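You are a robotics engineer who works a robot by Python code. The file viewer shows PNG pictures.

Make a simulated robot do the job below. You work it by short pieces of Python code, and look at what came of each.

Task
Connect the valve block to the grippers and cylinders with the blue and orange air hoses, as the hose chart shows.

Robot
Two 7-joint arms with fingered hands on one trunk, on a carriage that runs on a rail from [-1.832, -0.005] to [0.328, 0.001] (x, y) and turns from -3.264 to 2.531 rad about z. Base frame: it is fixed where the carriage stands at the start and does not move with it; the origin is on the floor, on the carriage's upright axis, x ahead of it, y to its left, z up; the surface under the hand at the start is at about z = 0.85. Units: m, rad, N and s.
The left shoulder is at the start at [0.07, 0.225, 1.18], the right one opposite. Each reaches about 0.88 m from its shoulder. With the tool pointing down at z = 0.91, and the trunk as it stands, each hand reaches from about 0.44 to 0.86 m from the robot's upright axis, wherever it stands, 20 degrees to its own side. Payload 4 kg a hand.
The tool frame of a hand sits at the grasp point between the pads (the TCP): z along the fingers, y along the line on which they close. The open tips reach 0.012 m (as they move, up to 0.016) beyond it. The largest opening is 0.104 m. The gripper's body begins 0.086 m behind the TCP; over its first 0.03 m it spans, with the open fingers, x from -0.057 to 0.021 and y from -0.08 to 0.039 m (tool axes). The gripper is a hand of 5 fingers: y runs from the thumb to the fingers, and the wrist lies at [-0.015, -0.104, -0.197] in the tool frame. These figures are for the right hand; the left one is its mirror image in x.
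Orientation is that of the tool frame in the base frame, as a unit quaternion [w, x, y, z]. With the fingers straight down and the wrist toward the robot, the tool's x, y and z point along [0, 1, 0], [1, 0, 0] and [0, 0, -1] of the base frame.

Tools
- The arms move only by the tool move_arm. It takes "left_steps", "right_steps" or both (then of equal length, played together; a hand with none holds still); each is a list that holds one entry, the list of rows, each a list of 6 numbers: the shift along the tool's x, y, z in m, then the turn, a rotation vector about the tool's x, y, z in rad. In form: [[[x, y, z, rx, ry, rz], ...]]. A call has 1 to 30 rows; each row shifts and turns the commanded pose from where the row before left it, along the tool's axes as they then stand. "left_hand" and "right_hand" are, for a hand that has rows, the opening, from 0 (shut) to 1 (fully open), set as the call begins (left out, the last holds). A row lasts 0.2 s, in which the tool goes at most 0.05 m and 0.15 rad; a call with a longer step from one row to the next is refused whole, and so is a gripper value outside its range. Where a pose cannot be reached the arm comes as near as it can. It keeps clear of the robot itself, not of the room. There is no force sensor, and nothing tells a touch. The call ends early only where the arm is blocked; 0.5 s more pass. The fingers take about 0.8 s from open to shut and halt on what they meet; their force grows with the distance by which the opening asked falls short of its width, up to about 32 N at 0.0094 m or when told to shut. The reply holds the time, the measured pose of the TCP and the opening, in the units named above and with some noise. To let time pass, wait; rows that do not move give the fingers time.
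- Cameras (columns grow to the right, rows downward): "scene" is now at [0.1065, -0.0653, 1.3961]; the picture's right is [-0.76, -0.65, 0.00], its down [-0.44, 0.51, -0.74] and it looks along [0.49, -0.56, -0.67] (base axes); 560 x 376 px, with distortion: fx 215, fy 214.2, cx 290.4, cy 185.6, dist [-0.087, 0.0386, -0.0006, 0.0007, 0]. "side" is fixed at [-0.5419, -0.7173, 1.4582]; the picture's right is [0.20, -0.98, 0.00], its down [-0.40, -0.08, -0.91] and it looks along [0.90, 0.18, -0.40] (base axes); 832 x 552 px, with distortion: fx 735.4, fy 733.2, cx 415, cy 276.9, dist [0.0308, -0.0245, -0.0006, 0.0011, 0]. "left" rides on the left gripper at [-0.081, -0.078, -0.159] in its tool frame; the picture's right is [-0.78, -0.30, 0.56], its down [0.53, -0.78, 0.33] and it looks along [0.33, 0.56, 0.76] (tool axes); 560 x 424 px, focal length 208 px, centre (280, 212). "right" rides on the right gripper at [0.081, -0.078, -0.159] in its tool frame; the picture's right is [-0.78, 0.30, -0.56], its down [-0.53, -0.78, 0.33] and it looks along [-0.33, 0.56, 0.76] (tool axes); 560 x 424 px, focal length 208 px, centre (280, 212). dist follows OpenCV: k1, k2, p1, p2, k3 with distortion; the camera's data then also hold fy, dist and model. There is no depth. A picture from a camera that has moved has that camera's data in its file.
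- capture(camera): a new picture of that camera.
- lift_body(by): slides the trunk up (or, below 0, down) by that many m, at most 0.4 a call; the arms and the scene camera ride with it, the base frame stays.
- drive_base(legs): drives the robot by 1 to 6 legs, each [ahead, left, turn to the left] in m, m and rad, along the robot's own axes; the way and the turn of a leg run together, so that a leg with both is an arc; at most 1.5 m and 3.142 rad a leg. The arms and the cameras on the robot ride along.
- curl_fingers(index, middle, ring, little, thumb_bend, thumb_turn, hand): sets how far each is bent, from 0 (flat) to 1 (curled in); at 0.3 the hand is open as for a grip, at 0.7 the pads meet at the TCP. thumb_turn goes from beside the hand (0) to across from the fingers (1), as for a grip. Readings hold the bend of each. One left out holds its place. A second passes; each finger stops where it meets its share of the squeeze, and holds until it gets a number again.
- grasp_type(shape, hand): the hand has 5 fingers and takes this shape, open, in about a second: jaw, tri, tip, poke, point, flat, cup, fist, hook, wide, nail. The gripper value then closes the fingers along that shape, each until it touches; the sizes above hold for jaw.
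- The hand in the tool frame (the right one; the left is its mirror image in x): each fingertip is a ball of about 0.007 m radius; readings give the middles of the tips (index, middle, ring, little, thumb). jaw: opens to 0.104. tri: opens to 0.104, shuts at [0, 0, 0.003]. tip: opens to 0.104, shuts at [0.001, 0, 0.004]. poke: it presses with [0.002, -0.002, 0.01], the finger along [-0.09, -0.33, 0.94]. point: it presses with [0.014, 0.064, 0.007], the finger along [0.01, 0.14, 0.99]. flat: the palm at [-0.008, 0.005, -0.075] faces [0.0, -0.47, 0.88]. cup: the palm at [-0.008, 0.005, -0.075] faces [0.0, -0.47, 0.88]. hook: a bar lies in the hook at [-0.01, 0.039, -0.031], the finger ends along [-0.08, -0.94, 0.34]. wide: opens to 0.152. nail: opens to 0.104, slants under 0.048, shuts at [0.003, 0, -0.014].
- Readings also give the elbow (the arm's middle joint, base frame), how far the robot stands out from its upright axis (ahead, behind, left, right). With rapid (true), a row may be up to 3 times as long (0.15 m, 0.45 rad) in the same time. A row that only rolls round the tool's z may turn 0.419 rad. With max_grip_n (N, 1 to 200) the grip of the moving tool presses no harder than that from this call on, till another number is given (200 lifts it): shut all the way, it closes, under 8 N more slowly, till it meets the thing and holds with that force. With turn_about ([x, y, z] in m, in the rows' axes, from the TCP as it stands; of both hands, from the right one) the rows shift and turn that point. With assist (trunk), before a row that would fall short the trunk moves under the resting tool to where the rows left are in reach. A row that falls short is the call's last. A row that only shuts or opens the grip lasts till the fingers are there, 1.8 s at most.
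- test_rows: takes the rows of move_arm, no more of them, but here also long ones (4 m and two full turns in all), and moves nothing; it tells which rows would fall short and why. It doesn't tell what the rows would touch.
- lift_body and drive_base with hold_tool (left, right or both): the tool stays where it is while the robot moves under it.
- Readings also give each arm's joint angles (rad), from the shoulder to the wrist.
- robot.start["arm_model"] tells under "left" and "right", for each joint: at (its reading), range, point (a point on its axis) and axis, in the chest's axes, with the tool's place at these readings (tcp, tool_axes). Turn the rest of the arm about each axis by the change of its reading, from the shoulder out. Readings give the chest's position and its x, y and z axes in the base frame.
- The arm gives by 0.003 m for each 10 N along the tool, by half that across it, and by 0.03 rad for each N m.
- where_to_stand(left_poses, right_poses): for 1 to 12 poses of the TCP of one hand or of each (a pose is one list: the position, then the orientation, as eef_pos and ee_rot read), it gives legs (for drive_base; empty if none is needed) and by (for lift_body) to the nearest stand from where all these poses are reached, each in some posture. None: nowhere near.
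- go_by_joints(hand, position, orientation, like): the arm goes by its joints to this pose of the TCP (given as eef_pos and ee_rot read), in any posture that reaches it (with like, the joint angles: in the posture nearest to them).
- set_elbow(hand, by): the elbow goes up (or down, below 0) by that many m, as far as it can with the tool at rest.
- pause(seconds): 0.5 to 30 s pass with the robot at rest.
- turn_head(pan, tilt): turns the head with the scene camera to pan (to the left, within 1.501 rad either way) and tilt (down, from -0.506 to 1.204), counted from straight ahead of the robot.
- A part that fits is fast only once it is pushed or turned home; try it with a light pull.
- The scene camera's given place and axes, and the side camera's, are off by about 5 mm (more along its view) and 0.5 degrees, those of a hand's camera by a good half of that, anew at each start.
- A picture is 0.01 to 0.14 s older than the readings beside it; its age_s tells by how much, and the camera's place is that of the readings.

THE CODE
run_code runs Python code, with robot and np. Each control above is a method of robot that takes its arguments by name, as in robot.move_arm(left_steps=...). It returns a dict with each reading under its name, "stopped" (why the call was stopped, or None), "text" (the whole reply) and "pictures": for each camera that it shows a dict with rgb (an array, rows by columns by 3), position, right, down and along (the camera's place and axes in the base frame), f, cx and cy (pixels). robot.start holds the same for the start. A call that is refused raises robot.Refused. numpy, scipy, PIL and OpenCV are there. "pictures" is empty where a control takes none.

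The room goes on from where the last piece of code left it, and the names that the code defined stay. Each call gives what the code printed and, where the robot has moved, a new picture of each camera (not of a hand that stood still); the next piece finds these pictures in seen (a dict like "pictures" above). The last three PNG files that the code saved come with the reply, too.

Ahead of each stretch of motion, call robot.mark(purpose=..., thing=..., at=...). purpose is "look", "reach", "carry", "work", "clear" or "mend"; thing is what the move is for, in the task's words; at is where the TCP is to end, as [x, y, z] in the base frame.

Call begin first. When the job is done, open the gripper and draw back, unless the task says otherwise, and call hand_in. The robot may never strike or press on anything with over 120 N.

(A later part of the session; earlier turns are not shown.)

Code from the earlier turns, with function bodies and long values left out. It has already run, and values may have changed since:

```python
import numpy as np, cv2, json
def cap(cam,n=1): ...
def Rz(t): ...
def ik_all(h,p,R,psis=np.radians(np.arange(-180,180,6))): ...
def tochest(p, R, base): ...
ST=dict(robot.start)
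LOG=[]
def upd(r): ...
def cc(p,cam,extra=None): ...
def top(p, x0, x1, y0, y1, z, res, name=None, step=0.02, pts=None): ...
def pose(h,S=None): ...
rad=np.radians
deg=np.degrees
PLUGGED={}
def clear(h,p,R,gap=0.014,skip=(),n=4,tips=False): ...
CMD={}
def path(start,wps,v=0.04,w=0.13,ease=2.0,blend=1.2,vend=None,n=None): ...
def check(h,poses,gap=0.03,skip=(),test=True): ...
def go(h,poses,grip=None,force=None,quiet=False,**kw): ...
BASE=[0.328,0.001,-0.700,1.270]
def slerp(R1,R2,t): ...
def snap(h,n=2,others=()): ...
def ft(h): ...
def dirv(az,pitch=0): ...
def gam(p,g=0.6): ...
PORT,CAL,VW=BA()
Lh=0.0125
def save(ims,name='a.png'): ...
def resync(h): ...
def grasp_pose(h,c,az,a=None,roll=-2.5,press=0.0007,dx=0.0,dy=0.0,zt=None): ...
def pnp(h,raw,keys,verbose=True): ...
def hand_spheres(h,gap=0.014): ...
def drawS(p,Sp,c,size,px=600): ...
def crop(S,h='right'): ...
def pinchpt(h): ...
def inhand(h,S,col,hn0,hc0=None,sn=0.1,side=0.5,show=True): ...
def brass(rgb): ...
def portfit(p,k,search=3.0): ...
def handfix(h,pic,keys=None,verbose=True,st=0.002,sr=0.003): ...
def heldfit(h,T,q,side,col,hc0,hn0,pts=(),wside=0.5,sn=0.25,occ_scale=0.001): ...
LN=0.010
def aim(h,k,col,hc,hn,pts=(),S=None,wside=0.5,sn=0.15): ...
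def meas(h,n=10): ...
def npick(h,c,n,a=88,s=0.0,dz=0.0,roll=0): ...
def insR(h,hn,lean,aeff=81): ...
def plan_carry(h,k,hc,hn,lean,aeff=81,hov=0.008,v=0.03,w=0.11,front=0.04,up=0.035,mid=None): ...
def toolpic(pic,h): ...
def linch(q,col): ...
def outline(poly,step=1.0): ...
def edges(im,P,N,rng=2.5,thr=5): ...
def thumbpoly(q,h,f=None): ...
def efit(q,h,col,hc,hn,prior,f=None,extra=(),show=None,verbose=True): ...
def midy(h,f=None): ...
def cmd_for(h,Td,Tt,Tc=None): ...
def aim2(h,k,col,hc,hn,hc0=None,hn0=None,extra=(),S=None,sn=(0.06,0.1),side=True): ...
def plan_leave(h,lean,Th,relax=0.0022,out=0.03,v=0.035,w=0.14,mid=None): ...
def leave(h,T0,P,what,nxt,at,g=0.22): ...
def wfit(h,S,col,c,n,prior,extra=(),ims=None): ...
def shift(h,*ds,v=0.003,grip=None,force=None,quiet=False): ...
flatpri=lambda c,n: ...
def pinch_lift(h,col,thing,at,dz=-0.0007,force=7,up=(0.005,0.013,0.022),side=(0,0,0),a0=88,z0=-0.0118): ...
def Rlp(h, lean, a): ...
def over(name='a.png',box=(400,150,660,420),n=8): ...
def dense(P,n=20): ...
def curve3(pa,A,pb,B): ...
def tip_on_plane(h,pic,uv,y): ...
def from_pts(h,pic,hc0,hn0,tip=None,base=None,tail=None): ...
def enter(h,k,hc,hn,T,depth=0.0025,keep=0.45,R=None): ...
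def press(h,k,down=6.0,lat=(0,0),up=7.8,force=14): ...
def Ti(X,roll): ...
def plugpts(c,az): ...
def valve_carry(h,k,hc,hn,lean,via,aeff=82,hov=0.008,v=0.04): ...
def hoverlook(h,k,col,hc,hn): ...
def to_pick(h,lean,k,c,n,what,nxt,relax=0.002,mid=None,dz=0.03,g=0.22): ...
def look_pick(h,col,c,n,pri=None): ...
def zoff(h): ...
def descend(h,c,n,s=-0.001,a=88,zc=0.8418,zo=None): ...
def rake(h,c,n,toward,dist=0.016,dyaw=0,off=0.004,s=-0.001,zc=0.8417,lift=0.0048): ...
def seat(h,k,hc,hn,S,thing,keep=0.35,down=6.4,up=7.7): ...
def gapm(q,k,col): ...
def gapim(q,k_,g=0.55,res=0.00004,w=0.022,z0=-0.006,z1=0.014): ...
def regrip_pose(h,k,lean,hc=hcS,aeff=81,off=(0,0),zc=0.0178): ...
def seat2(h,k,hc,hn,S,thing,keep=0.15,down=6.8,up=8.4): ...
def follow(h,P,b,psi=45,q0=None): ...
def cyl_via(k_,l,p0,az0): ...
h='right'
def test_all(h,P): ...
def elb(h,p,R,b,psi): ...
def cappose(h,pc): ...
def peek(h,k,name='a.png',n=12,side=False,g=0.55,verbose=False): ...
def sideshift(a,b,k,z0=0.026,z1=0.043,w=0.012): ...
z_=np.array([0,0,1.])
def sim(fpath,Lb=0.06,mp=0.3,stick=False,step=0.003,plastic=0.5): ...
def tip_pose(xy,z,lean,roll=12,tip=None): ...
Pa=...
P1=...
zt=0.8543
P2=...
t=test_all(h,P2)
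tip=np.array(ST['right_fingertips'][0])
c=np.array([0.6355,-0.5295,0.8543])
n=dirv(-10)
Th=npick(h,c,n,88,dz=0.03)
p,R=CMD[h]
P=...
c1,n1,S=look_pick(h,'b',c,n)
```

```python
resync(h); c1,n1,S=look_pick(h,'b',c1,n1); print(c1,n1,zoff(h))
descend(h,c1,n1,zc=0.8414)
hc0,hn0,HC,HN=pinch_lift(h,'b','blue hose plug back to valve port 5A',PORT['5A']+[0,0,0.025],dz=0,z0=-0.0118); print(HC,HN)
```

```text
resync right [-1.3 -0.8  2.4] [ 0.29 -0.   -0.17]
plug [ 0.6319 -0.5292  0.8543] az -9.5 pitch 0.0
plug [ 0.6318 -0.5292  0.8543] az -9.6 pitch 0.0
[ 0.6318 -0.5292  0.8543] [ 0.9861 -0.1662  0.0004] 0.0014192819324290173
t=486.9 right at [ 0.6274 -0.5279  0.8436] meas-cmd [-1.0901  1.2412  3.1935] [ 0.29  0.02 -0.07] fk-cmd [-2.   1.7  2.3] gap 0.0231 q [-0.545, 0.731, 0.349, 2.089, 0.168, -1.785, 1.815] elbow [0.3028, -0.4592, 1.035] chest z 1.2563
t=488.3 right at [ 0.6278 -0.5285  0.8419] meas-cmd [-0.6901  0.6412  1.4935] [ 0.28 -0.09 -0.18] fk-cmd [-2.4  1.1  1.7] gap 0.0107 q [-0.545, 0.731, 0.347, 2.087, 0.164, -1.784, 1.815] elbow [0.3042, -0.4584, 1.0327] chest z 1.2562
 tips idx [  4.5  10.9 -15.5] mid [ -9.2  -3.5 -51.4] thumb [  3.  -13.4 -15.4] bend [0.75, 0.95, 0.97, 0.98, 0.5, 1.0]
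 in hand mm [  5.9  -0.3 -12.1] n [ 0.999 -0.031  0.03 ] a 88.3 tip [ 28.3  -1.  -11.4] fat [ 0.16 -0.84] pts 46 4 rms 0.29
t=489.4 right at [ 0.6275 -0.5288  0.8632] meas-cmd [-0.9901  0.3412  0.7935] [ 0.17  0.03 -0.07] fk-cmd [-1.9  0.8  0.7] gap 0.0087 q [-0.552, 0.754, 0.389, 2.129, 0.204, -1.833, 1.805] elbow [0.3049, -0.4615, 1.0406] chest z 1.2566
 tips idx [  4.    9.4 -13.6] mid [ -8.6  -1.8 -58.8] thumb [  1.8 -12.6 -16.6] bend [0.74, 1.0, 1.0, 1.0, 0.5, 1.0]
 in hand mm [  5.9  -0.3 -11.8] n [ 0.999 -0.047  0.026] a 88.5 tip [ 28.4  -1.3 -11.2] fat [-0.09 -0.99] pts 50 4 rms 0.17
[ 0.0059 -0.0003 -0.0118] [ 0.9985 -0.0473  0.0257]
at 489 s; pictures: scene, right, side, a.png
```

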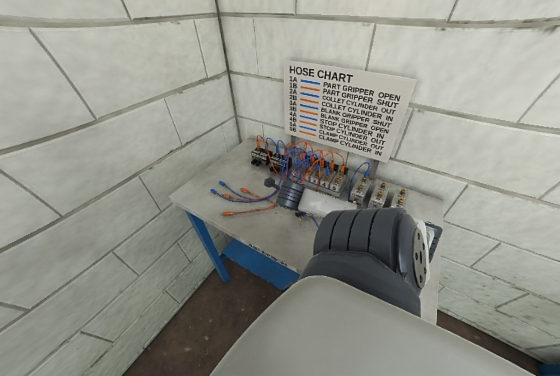

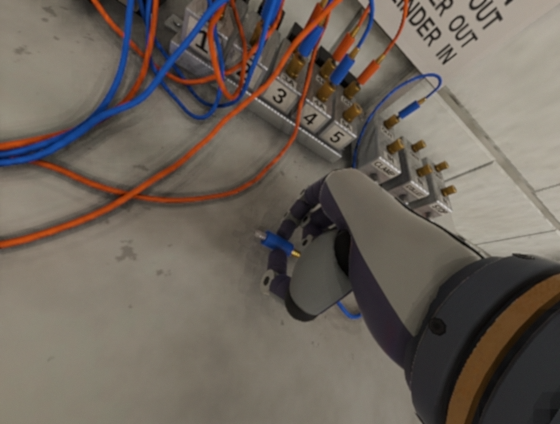

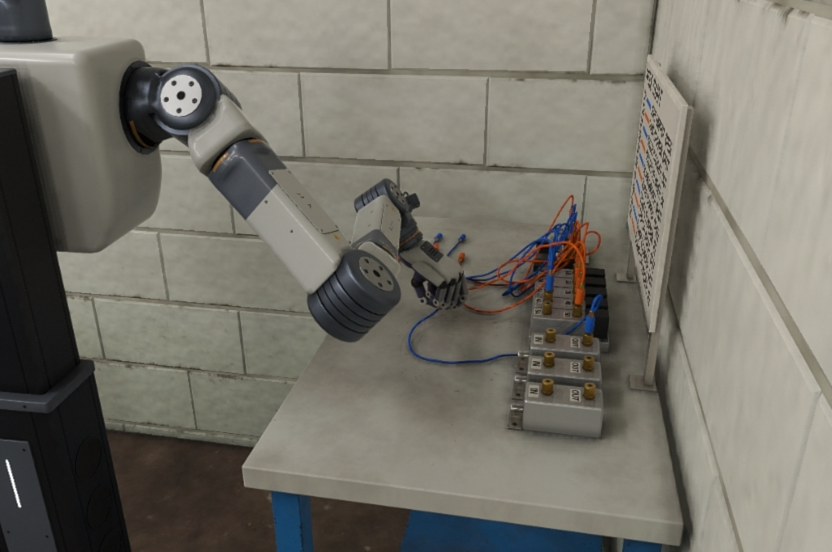

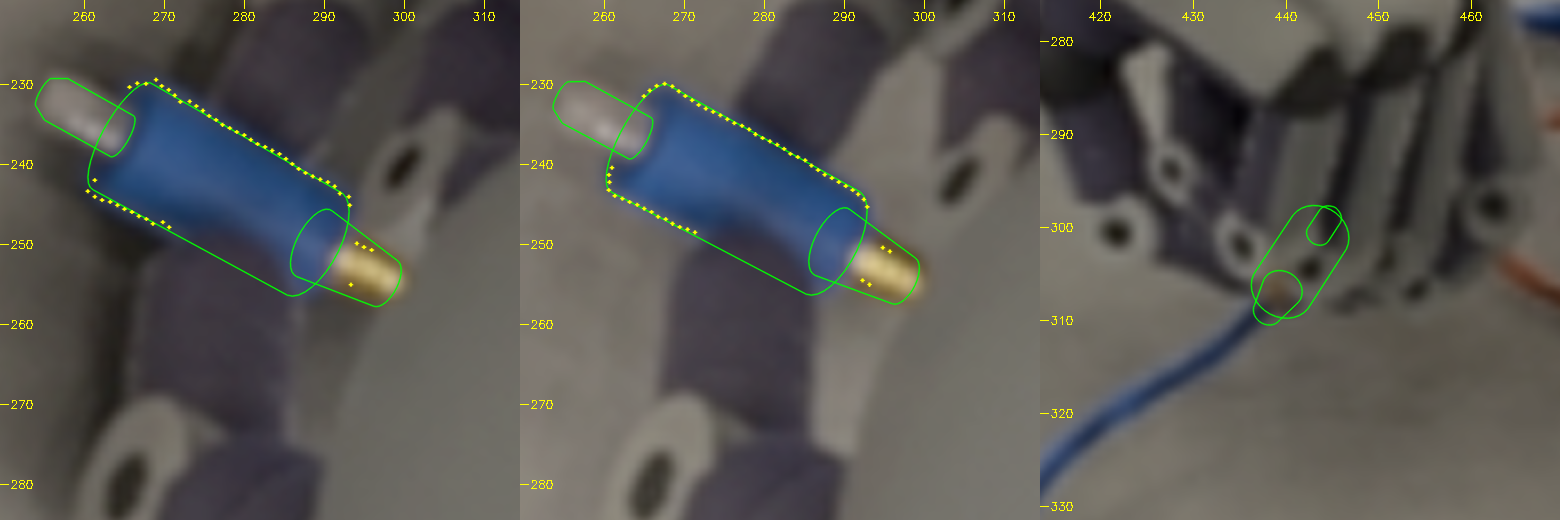

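```python
k='5A'
via=[(np.array([0.675,-0.515,0.93]),Rlp(h,25,3)),(np.array([0.70,-0.535,0.985]),Rlp(h,72,10)),(np.array([0.635,-0.61,1.02]),Rlp(h,108,38)),(np.array([0.575,-0.665,1.02]),Rlp(h,118,66))]
P=valve_carry(h,k,HC,HN,120,via,aeff=81,v=0.045)
Qs=[follow(h,P[::3],BASE,psi) for psi in (35,60)]
for i in range(len(Qs[0])): print('   ',P[3*i][0].round(2),*[' '.join('%5.2f'%x for x in Q[i])+' |' if Q[i] is not None else ' '*41+' |' for Q in Qs])
w=min(clear(h,p,R,0.009,(),1)[0][0] for p,R in P)
if w>0.004 and test_all(h,P).startswith('every'):
    m=len(P)-9; go(h,P[:m],grip=0,force=8)
    if ST['right_elbow'][2]>0.985 and not LOG[-1].get('stopped'):
        go(h,P[m:]); S=hoverlook(h,k,'b',HC,HN)
```

```text
seat [(0.0102, 'table', 'cam'), (0.0116, '4A', 'index'), (0.027, '5B', 'thumb'), (0.0325, 'V', 'thumb')]
33 rows; clearance [((0.0141, '4A', 'index'), 32), ((0.015, '4A', 'index'), 31), ((0.0195, '4A', 'index'), 30)]
every row is in reach
right fingertips at the last pose, as now bent (base frame): [[0.59, -0.712, 0.952], [0.558, -0.681, 0.972], [0.553, -0.68, 0.988], [0.551, -0.678, 1.001], [0.57, -0.722, 0.953]]
    [ 0.63 -0.53  0.87] -0.34  0.39  0.53  2.14 -0.13 -1.84  1.33 | -0.54  0.73  0.40  2.14  0.17 -1.84  1.74 |
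    [ 0.65 -0.52  0.9 ] -0.32  0.44  0.55  2.20 -0.04 -1.81  1.06 | -0.54  0.77  0.46  2.20  0.23 -1.78  1.47 |
    [ 0.68 -0.52  0.93] -0.28  0.49  0.60  2.25  0.10 -1.78  0.77 | -0.54  0.81  0.54  2.25  0.34 -1.69  1.17 |
    [ 0.69 -0.52  0.95] -0.28  0.52  0.70  2.25  0.28 -1.69  0.44 | -0.59  0.82  0.68  2.25  0.47 -1.54  0.82 |
    [ 0.7  -0.53  0.98] -0.27  0.57  0.79  2.22  0.50 -1.64  0.12 | -0.63  0.84  0.80  2.22  0.66 -1.42  0.46 |
    [ 0.68 -0.55  0.99] -0.32  0.57  0.91  2.21  0.65 -1.57 -0.24 | -0.71  0.80  0.95  2.21  0.78 -1.30  0.06 |
    [ 0.66 -0.58  1.01] -0.41  0.51  1.08  2.22  0.79 -1.46 -0.66 | -0.81  0.69  1.10  2.22  0.89 -1.16 -0.39 |
    [ 0.63 -0.62  1.02] -0.48  0.43  1.24  2.20  0.96 -1.34 -1.11 | -0.88  0.56  1.21  2.20  1.05 -1.00 -0.88 |
    [ 0.59 -0.65  1.02] -0.53  0.26  1.36  2.14  1.17 -1.08 -1.64 | -0.90  0.36  1.24  2.14  1.25 -0.72 -1.47 |
    [ 0.58 -0.7   0.99] -0.50  0.17  1.36  1.91  1.55 -0.84 -2.33 | -0.84  0.28  1.17  1.91  1.86 -0.48 -2.41 |
    [ 0.59 -0.72  0.96] -0.46  0.22  1.31  1.71  1.74 -0.78 -2.63 | -0.77  0.33  1.09  1.71  2.21 -0.46 -2.86 |
t=494.8 right at [ 0.6016 -0.6393  1.0204] meas-cmd [-1.387   0.0453  0.4   ] [-0.12  0.1   0.05] fk-cmd [-0.2 -1.8 -1.1] gap 0.0088 q [-0.838, 0.403, 1.243, 2.171, 1.134, -0.866, -1.279] elbow [0.1907, -0.3799, 1.0457] chest z 1.2543
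t=497.1 right at [ 0.5885 -0.7291  0.9529] meas-cmd [-0.7984  0.2473 -0.7028] [0.29 0.07 0.03] fk-cmd [-0.2 -0.5 -1.4] gap 0.008 q [-0.527, 0.25, 1.239, 1.674, 1.841, -0.696, -2.684] elbow [0.2533, -0.3291, 0.9722] chest z 1.2543
handfix [ 0.3 -0.6 -1.6] [ 0.   -0.01 -0.01] [('4B', [-0.0, 0.2]), ('5B', [-0.1, -0.2])]
 in hand mm [  5.2  -0.3 -11.3] n [ 0.997 -0.044  0.065] a 86.3 tip [27.7 -1.3 -9.9] fat [-0.2   0.14] pts 17 3 rms 0.28
 fit tip px [254.2 232. ]
at 497 s; pictures: scene, right, side, a.png
```

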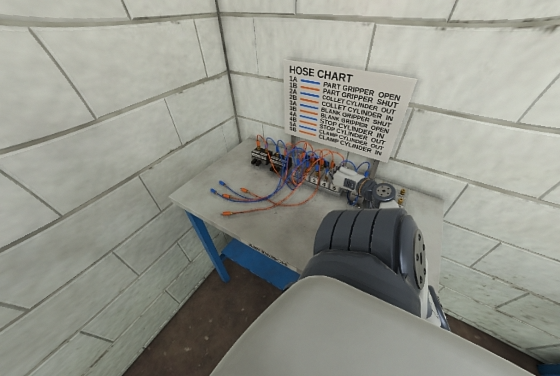

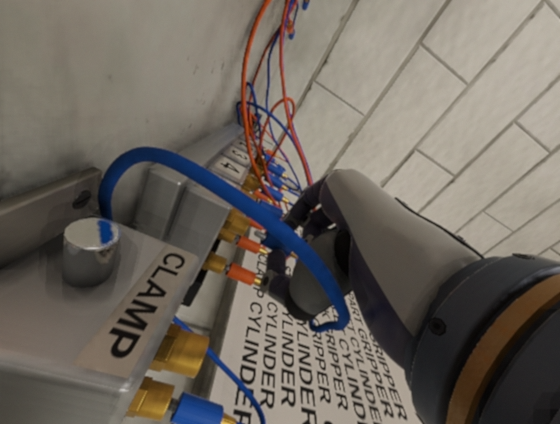

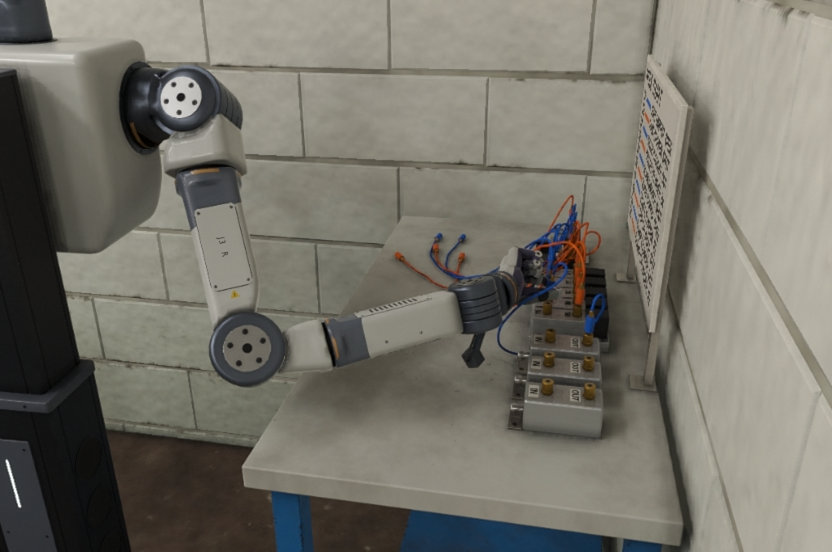

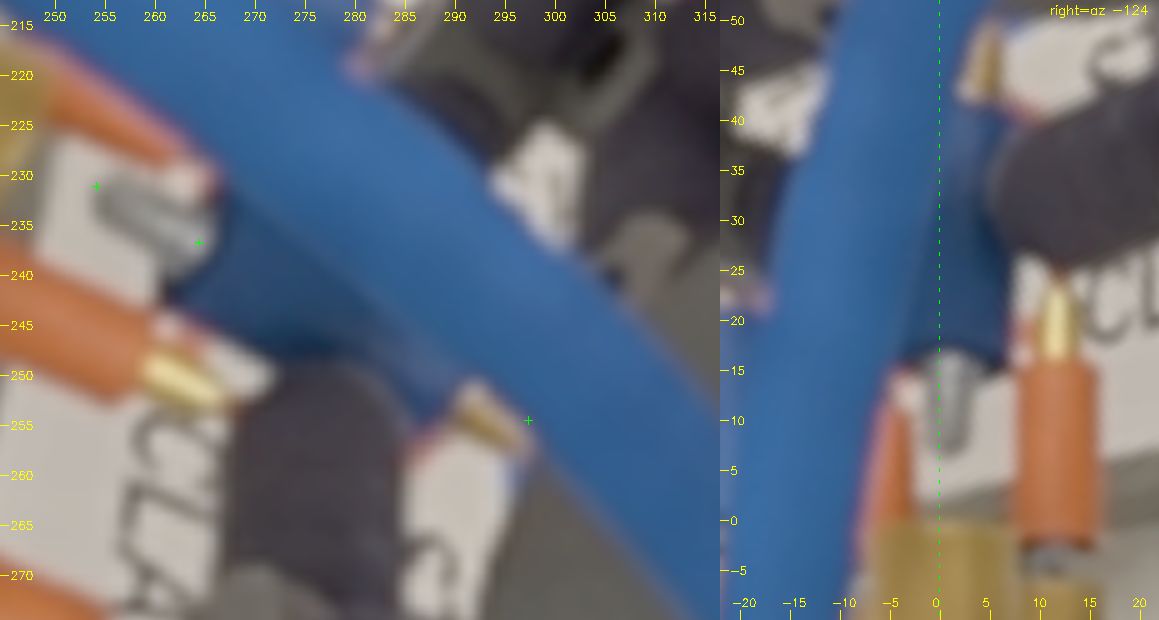

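```python
def enter2(h,k,hc,hn,T,keep=0.1,b=0.0017,c=0.0031):
    n=T[1]@hn; tip=T[0]+T[1]@(hc+hn*(Lh+LN)); d=PORT[k]-tip; print(' tip-port',(-d*1e3).round(1),'tilt',deg(np.arccos(-n[2])).round(1),'az',deg(np.arctan2(n[1],n[0])).round())
    st=np.r_[n[:2],0]*(0.0225+abs(hc[0])-0.005)*(1-keep); p,Rc_=CMD[h]
    go(h,path(CMD[h],[(p+d+[0,0,0.0025],Rc_,0.004),(p+d-[0,0,b],Rc_,0.0025),(p+d+st-[0,0,c],Rc_,0.002)],ease=0.8))
ft(h); hc2,hn2=from_pts(h,S[h],HC+[0,-0.0003,0],HN,(254.3,231.7),(264.3,237.0),(297.3,254.9))
d0=-1.2
robot.mark(purpose='work',thing='blue hose plug into valve port 5A',at=[float(x) for x in (CMD[h][0]-[0,0,0.016]).round(3)])
enter2(h,k,hc2,hn2,S['T']); E=peek(h,k,name=None,side=True,verbose=True); print('give',E['d'][2]-d0,'centre-port',((E['T'][0]+E['T'][1]@hc2-PORT[k])*1e3).round(1))
save(E['ims']+[cv2.resize(gapim(E['q'],k),(616,560))],'a.png')
```

```text
tips idx [  4.    9.4 -13.6] mid [ -8.1  -2.2 -59.2] thumb [  2.8 -12.6 -15.5] bend [0.75, 1.0, 1.0, 1.0, 0.5, 1.0]
 in hand [  5.9  -0.6 -11.6] [ 0.999 -0.047  0.025] a 88.5 len err mm 0.1
 tip-port [ 0.1 -0.8  6.4] tilt 7.5 az 120.0
t=498.5 right at [ 0.589  -0.7252  0.946 ] meas-cmd [1.1532 0.9266 1.8504] [ 0.18  0.05 -0.08] fk-cmd [-0.1 -0.   2.1] gap 0.008 q [-0.513, 0.236, 1.237, 1.663, 1.847, -0.705, -2.714] elbow [0.2566, -0.3254, 0.9691] chest z 1.2562
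handfix [ 0.  -0.8 -2. ] [ 0.01 -0.01 -0.01] [('4B', [0.0, 0.2]), ('5B', [-0.1, -0.2])]
 handfix [ 0.6 -0.3 -0. ]
give 1.177288662251662 centre-port [ 0.4  0.1 20.8]
at 498 s; pictures: scene, right, side, a.png
```

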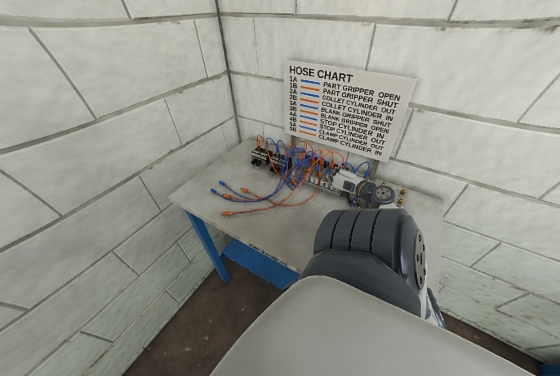

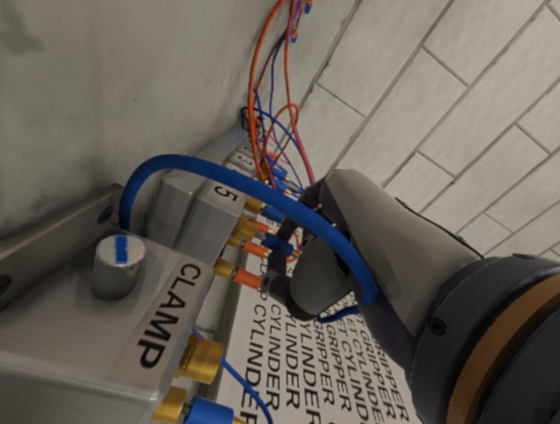

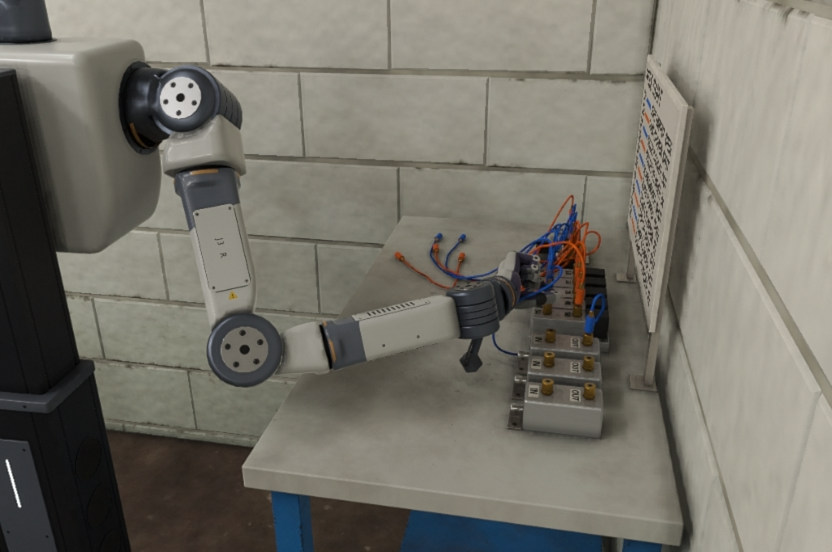

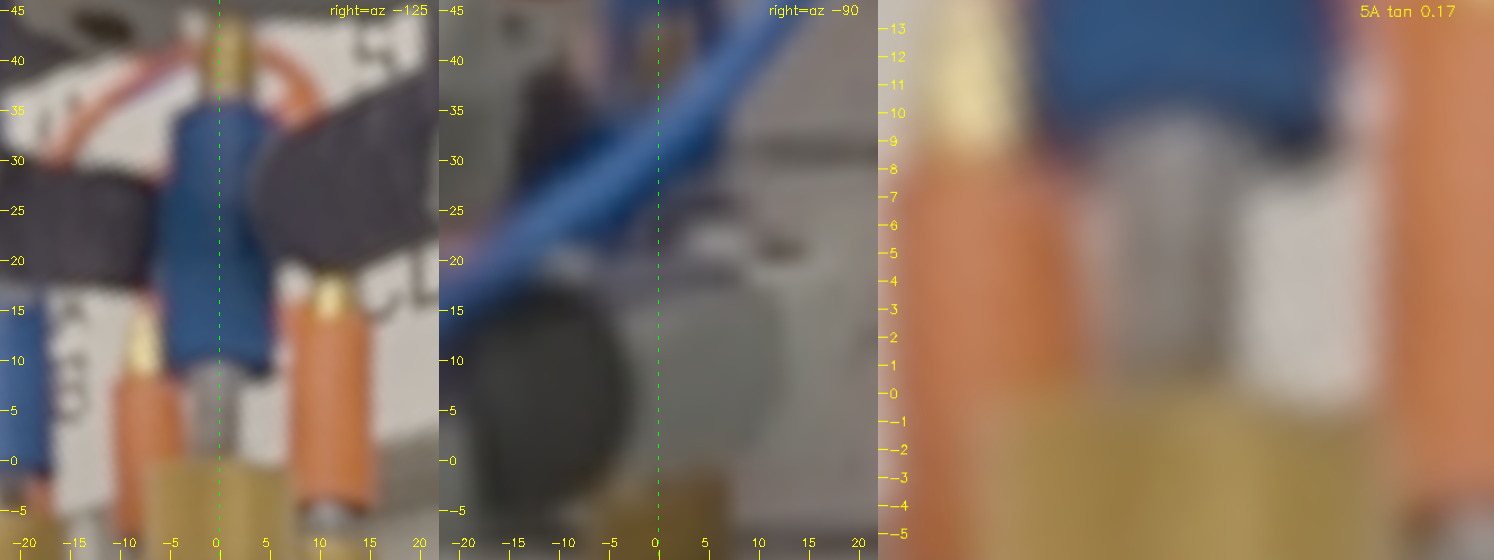

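```python
v_=dirv(-62); p,R=CMD[h]
go(h,path(CMD[h],[(p+np.array(d)*1e-3,R,v) for d,v in ((0.3*v_+3.0*z_,0.003),(2.0*v_+3.0*z_,0.002),(2.0*v_-0.6*z_,0.002))],ease=0.6))
E=peek(h,k,name=None,verbose=True); print('give',E['d'][2]-d0,'centre-port',((E['T'][0]+E['T'][1]@hc2-PORT[k])*1e3).round(1))
save(E['ims']+[cv2.resize(gapim(E['q'],k),(616,560))],'a.png')
```

```text
t=499.8 right at [ 0.5876 -0.7282  0.9447] meas-cmd [-1.1858 -0.3075  1.1504] [ 0.18  0.05 -0.08] fk-cmd [-1.7  0.4  0.9] gap 0.0081 q [-0.51, 0.237, 1.239, 1.656, 1.847, -0.709, -2.717] elbow [0.2564, -0.3279, 0.97] chest z 1.2562
handfix [ 0.5  0.3 -1.5] [0.01 0.01 0.  ] [('4B', [-0.1, -0.1])]
 handfix [-1.   0.4 -0.5]
give 0.6905859293126138 centre-port [-0.2 -1.  19.7]
at 500 s; pictures: scene, side, a.png
```

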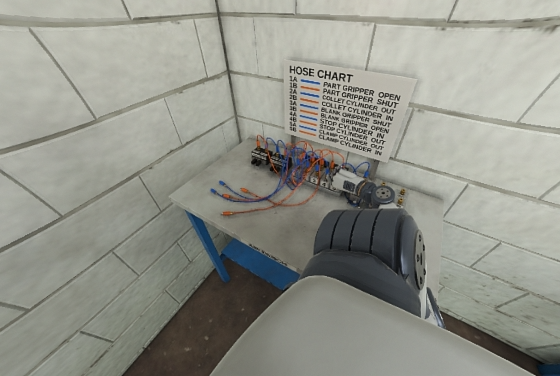

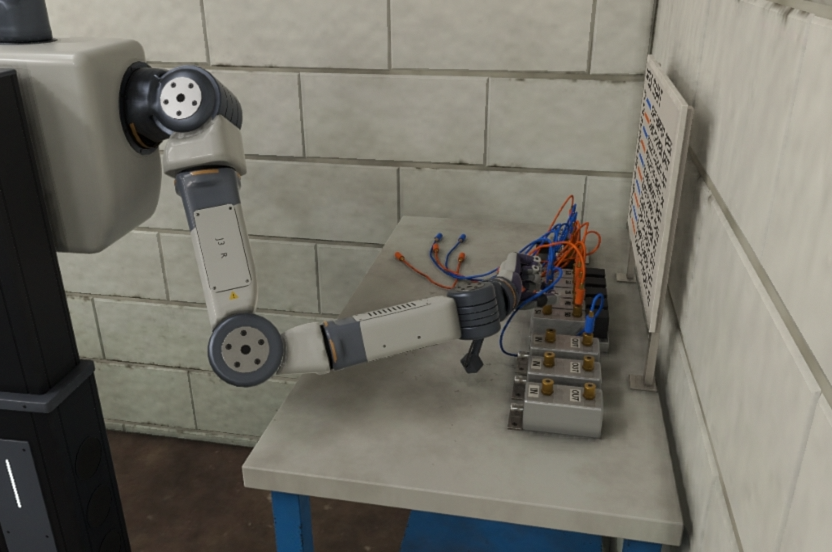

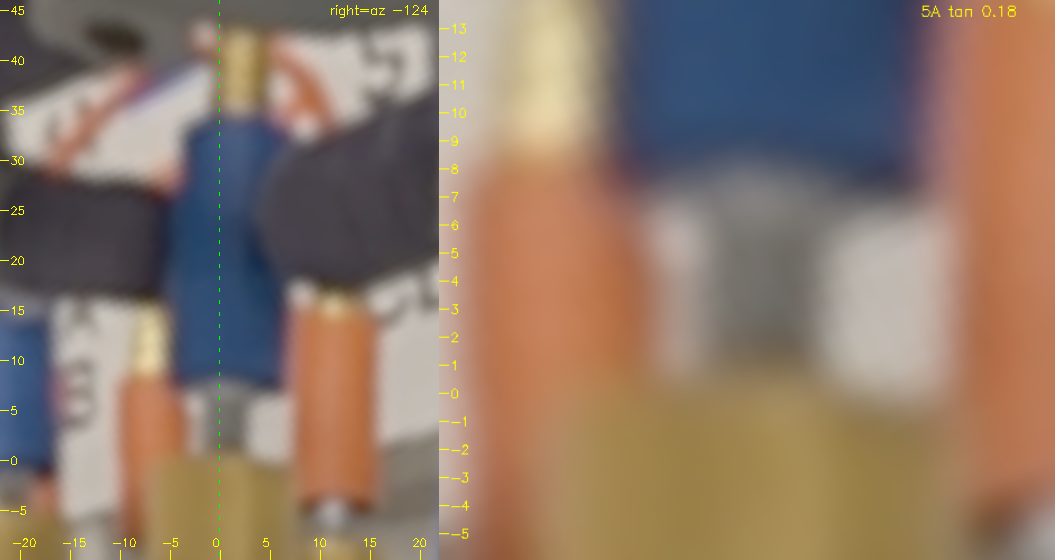

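```python
s_=dirv(56)
shift(h,1.0*s_-1.0*z_,1.0*s_-8.6*z_,v=0.0022,grip=0,force=14); A=peek(h,k,name=None,n=20); print('give',A['d'][2]-d0,'centre-port',((A['T'][0]+A['T'][1]@hc2-PORT[k])*1e3).round(1)); ft(h)
save([E['ims'][0],A['ims'][0],cv2.resize(gapim(A['q'],k),(616,560))],'a.png')
```

```text
t=501.3 right at [ 0.5894 -0.7248  0.9399] meas-cmd [0.055  2.2634 4.9504] [ 0.28 -0.11  0.08] fk-cmd [-0.2  1.8  4.8] gap 0.0073 q [-0.496, 0.232, 1.237, 1.644, 1.85, -0.714, -2.74] elbow [0.2598, -0.3246, 0.9626] chest z 1.2556
 handfix [-0.2  1.9  3.6]
give 4.824958679317447 centre-port [ 1.1  1.4 15.3]
 tips idx [  4.    9.4 -13.6] mid [ -8.1  -2.2 -59.2] thumb [  0.9 -11.2 -16.1] bend [0.75, 1.0, 1.0, 1.0, 0.5, 1.0]
at 501 s; pictures: scene, right, side, a.png
```

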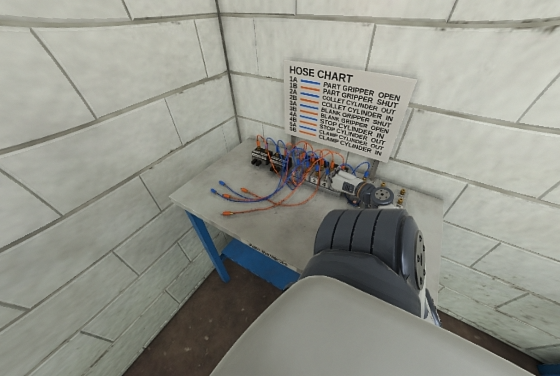

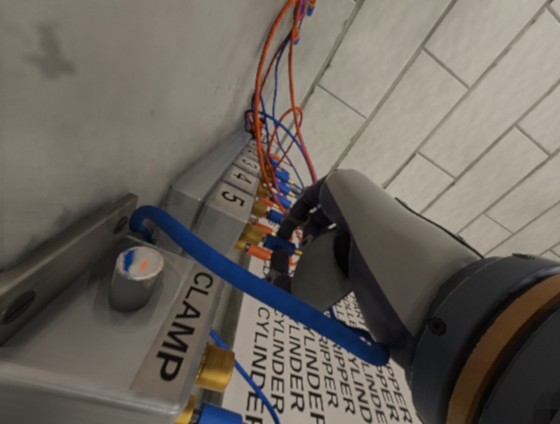

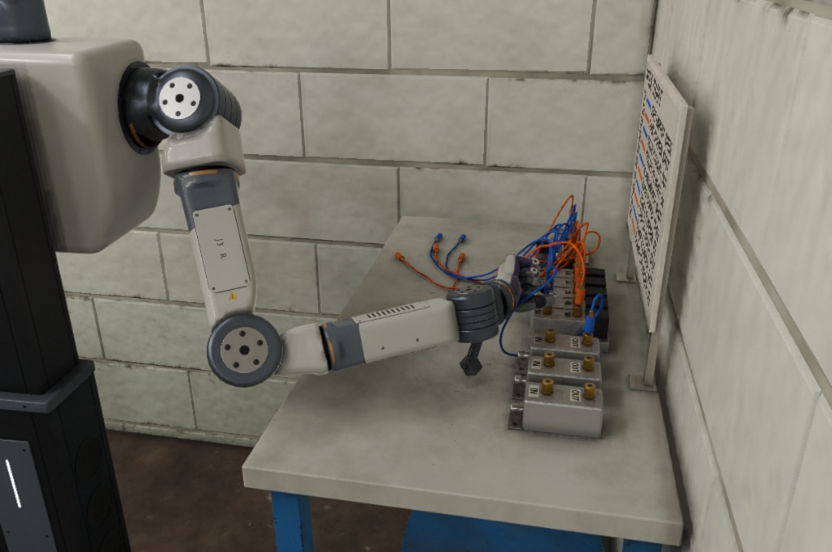

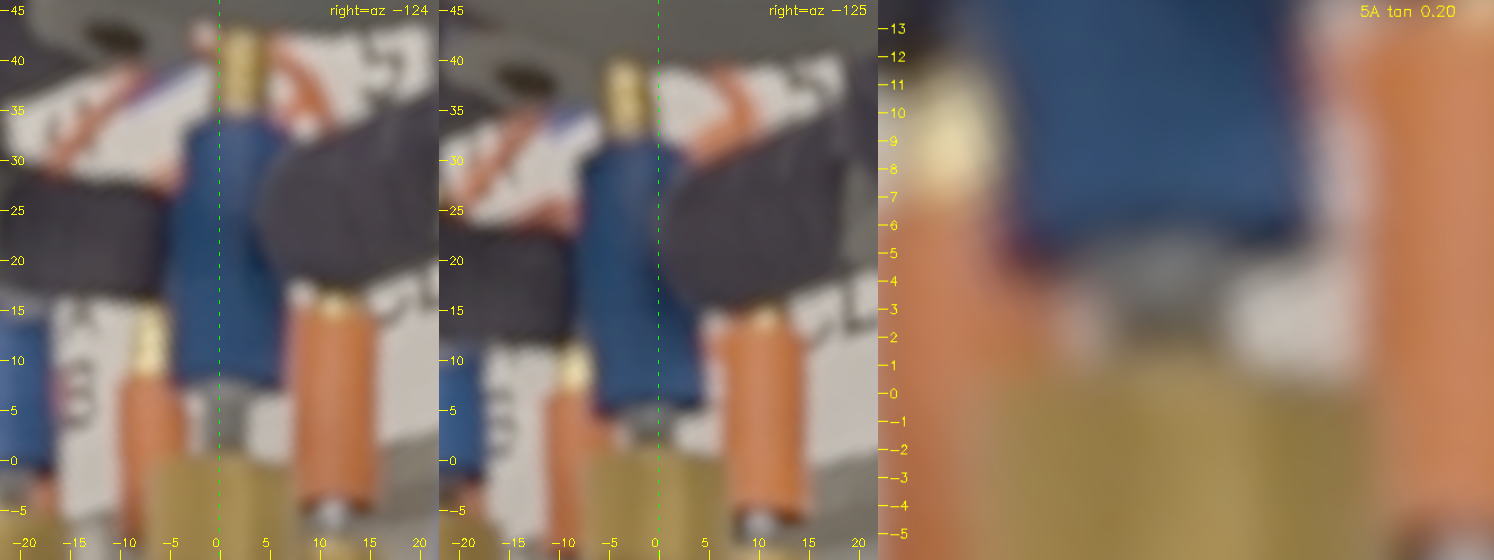

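```python
shift(h,-0.8*s_-0.6*z_,-0.8*s_+8.0*z_,v=0.003); B=peek(h,k,name=None,n=20); print('give',B['d'][2]-d0,'centre-port',((B['T'][0]+B['T'][1]@hc2-PORT[k])*1e3).round(1)); ft(h)
save([A['ims'][0],B['ims'][0],cv2.resize(gapim(B['q'],k),(616,560))],'a.png')
```

```text
t=503.2 right at [ 0.5887 -0.727   0.9409] meas-cmd [-0.1976  0.7266 -2.0496] [ 0.33  0.15 -0.01] fk-cmd [-0.4 -0.6 -0.1] gap 0.0068 q [-0.503, 0.236, 1.241, 1.653, 1.843, -0.712, -2.723] elbow [0.2614, -0.3232, 0.9659] chest z 1.2556
 handfix [-0.9  0.7 -1.9]
give -0.6896165126275344 centre-port [-0.  -0.5 17.8]
 tips idx [  4.    8.3 -13.9] mid [ -8.1  -2.2 -59.2] thumb [  2.4 -12.6 -14.9] bend [0.75, 1.0, 1.0, 1.0, 0.5, 1.0]
at 503 s; pictures: scene, side, a.png
```

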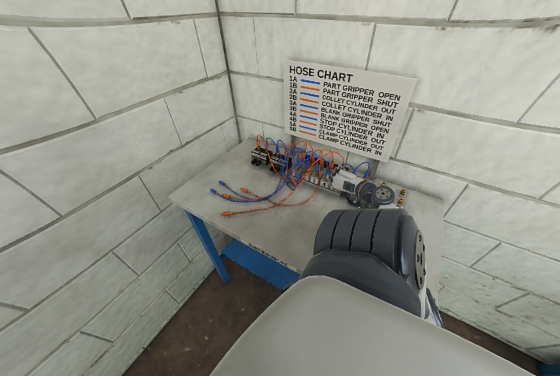

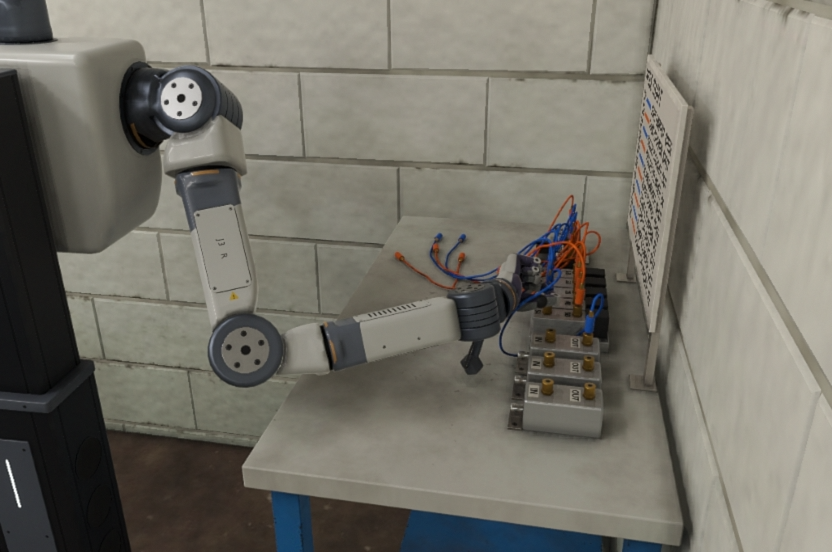

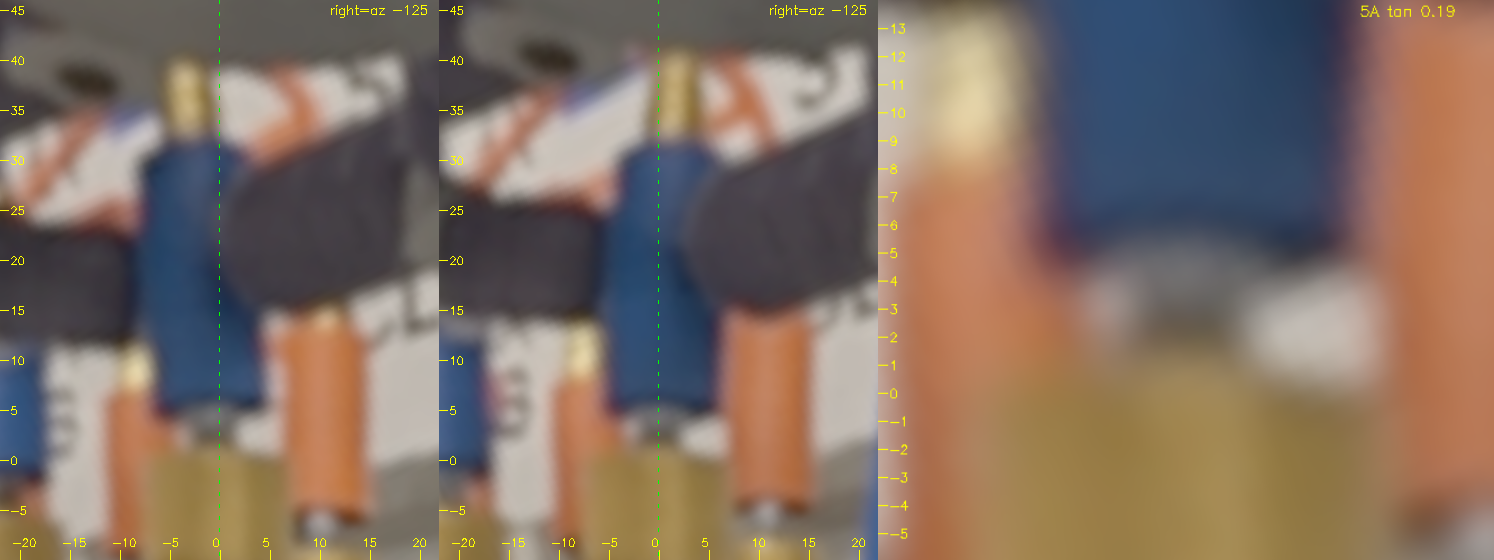

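```python
PLUGGED['5A']='b'
def predict(h,P,q0,b,W=np.ones(7),sub=1):
    out=[]; q=np.array(q0,float); ps=None
    for p,R in P:
        grid=np.arange(0,130,3.) if ps is None else ps+np.arange(-12,12.1,0.5)
        so=ik_all(h,*tochest(p,R,b),psis=rad(grid))
        if not so: out.append(None); continue
        s=min(so,key=lambda s:((W*(s[0]-q))**2).sum()); q=s[0]; ps=deg(s[2]); out.append((q,Rz(b[2])@s[1]+[b[0],b[1],b[3]],ps))
    return out
q0=[-0.552,0.754,0.389,2.129,0.204,-1.833,1.805]
print('real mid [-0.838, 0.403, 1.243, 2.171, 1.134, -0.866, -1.279] elbow z 1.046; end [-0.527, 0.25, 1.239, 1.674, 1.841, -0.696, -2.684] z 0.972')
for W in (np.ones(7),np.array([2,2,2,1,1,1,1.]),np.array([1.5,1.5,1.2,1,1,1,1.])):
    o=predict(h,P,q0,BASE,W); print(W,[(o[i][0].round(2).tolist(),o[i][1][2].round(3),round(o[i][2])) for i in (0,23,32)])
q0=[-0.651,0.632,1.244,1.281,1.888,-1.108,-2.51]; print('real 0.985 then 0.944')
for W in (np.ones(7),np.array([2,2,2,1,1,1,1.])):
    o=predict(h,Pa+P1,q0,BASE,W); print([(o[i][1][2].round(3),round(o[i][2])) for i in (0,len(Pa)-1,-1) if o[i] is not None])
```

```text
real mid [-0.838, 0.403, 1.243, 2.171, 1.134, -0.866, -1.279] elbow z 1.046; end [-0.527, 0.25, 1.239, 1.674, 1.841, -0.696, -2.684] z 0.972
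[1. 1. 1. 1. 1. 1. 1.] [([-0.56, 0.77, 0.39, 2.14, 0.21, -1.83, 1.79], np.float64(1.042), 63), ([-1.15, 0.5, 1.2, 2.17, 1.13, -0.58, -1.08], np.float64(1.129), 76), ([-0.57, 0.27, 1.21, 1.67, 1.9, -0.65, -2.71], np.float64(0.979), 44)]
[2. 2. 2. 1. 1. 1. 1.] [([-0.56, 0.77, 0.39, 2.14, 0.21, -1.83, 1.79], np.float64(1.042), 63), ([-0.9, 0.42, 1.23, 2.17, 1.14, -0.81, -1.24], np.float64(1.062), 60), ([-0.63, 0.29, 1.17, 1.67, 1.99, -0.59, -2.75], np.float64(0.99), 49)]
[1.5 1.5 1.2 1.  1.  1.  1. ] [([-0.56, 0.77, 0.39, 2.14, 0.21, -1.83, 1.79], np.float64(1.042), 63), ([-1.05, 0.47, 1.21, 2.17, 1.14, -0.67, -1.14], np.float64(1.102), 70), ([-0.63, 0.29, 1.16, 1.67, 2.0, -0.59, -2.76], np.float64(0.991), 50)]
real 0.985 then 0.944
[(np.float64(1.038), 51), (np.float64(0.993), 44), (np.float64(0.944), 29)]
[(np.float64(1.038), 51), (np.float64(1.012), 50), (np.float64(0.974), 41)]
at 503 s; pictures: none, as the robot has not moved
```

```python
def elbow_min(h,P):
    r=[]
    for W in (np.ones(7),np.array([2,2,2,1,1,1,1.])):
        o=predict(h,P,ST[h+'_joint angles'],BASE,W); z=[(x[1][2],i) for i,x in enumerate(o) if x is not None]; m=min(z)
        r.append((round(m[0],3),m[1],o[m[1]][1][:2].round(2).tolist(),'none',sum(x is None for x in o),'end psi',None if o[-1] is None else round(o[-1][2]),'q7',round(min(x[0][6] for x in o if x is not None),2)))
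    print('elbow',r); return min(x[0] for x in r)
def back_path(h,lean,c,n,relax=0.001,out=0.055,via=None):
    Th=npick(h,c,n,88,dz=0.03); p,R=CMD[h]; p0=p-[0,0,relax]; u=dirv(lean); az=deg(np.arctan2(n[1],n[0]))
    W=[(p0+0.026*u+[0,0,0.004],R,0.02),(p0+out*u+[0.008,0,0.03],R,0.03)]+(via or [(np.array([0.66,-0.60,1.03]),Rlp(h,104,40)),(np.array([0.79,-0.53,1.01]),Rlp(h,0.5*(90+az)+10,10))])+[(Th[0]+[-0.008,0,0.035],Th[1]),(Th[0],Th[1],0.02)]
    return (p0,R),path((p0,R),W,v=0.05,w=0.145)
sc=cc(cap('scene',10),'scene'); save([top(gam(sc,.8),0.62,1.08,-0.68,-0.33,0.8535,0.0005)],'a.png')
c=np.array([0.887,-0.399,0.8543]); n=dirv(29)
T0,P=back_path(h,120,c,n); print(len(P),sorted([(clear(h,a,b,0.022,('5A',),1)[0],i) for i,(a,b) in enumerate(P)])[:2]); elbow_min(h,P); print(test_all(h,P)[:100])
```

```text
23 [((0.0133, 'table', 'cam'), 0), ((0.0171, 'table', 'cam'), 1)]
elbow [(np.float64(0.938), 22, [0.53, -0.26], 'none', 0, 'end psi', 2, 'q7', np.float64(-2.72)), (np.float64(0.95), 22, [0.52, -0.33], 'none', 0, 'end psi', 20, 'q7', np.float64(-2.72))]
every row is in reach
right fingertips at the last pose, as now bent (base frame): [[0.892, -0.406,
at 503 s; pictures: scene, side, a.png
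```

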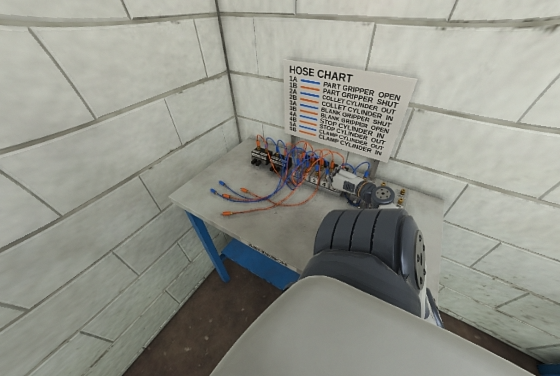

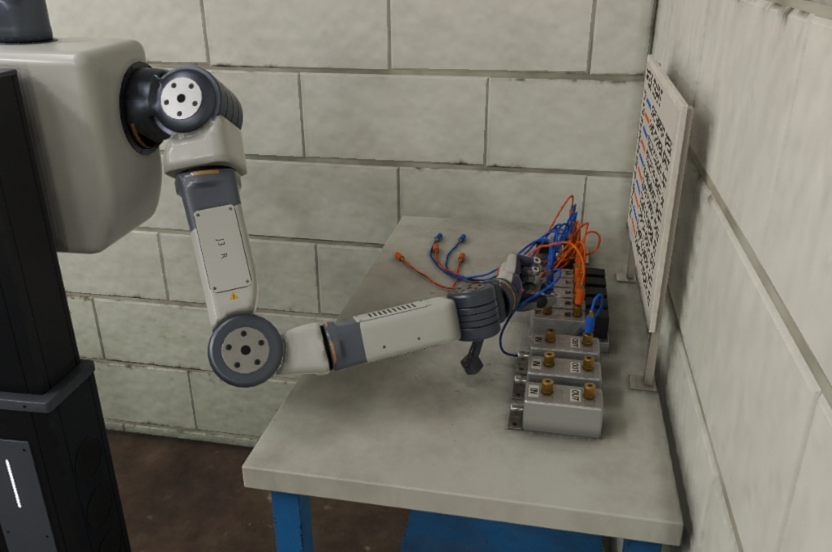

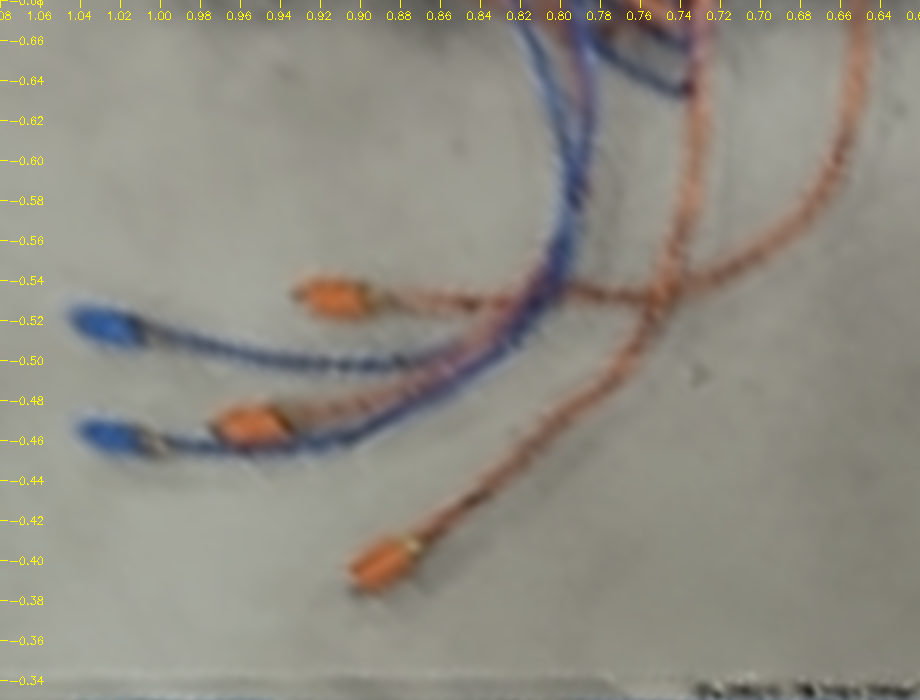

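```python
c=np.array([0.888,-0.398,0.8543]); n=dirv(31)
T0,P=back_path(h,120,c,n)
robot.mark(purpose='clear',thing='blue hose plug in valve port 5A',at=[float(x) for x in P[3][0].round(3)])
go(h,[T0],quiet=True); go(h,[T0]*2,grip=0.22,quiet=True)
F=peek(h,'5A',name=None,n=16)
robot.mark(purpose='reach',thing='far plug of the orange hose from valve port 5B',at=[0.888,-0.398,0.842])
go(h,P); c1,n1,S=look_pick(h,'o',c,n); print(c1,n1,zoff(h))
save([F['ims'][0]]+[cv2.resize(gapim(F['q'],k_),(616,560)) for k_ in ('5A','5B')],'b.png'); sd,sc=over('c.png')
```

```text
handfix [-0.5  0.2 -0.4]
t=510.0 right at [ 0.8851 -0.3982  0.8705] meas-cmd [-1.1837  1.4146  0.4891] [ 0.19 -0.09 -0.15] fk-cmd [-0.6  0.3  0.3] gap 0.0232 q [0.269, 0.257, 0.12, 1.731, -0.272, -1.604, 0.876] elbow [0.5191, -0.3067, 0.944] chest z 1.2555
plug [ 0.8852 -0.3971  0.8543] az 35.2 pitch 0.0
plug [ 0.8852 -0.3971  0.8543] az 35.2 pitch 0.0
[ 0.8852 -0.3971  0.8543] [0.8169 0.5768 0.0002] 0.0003863376215413883
at 510 s; pictures: scene, right, side, a.png, b.png, c.png
```

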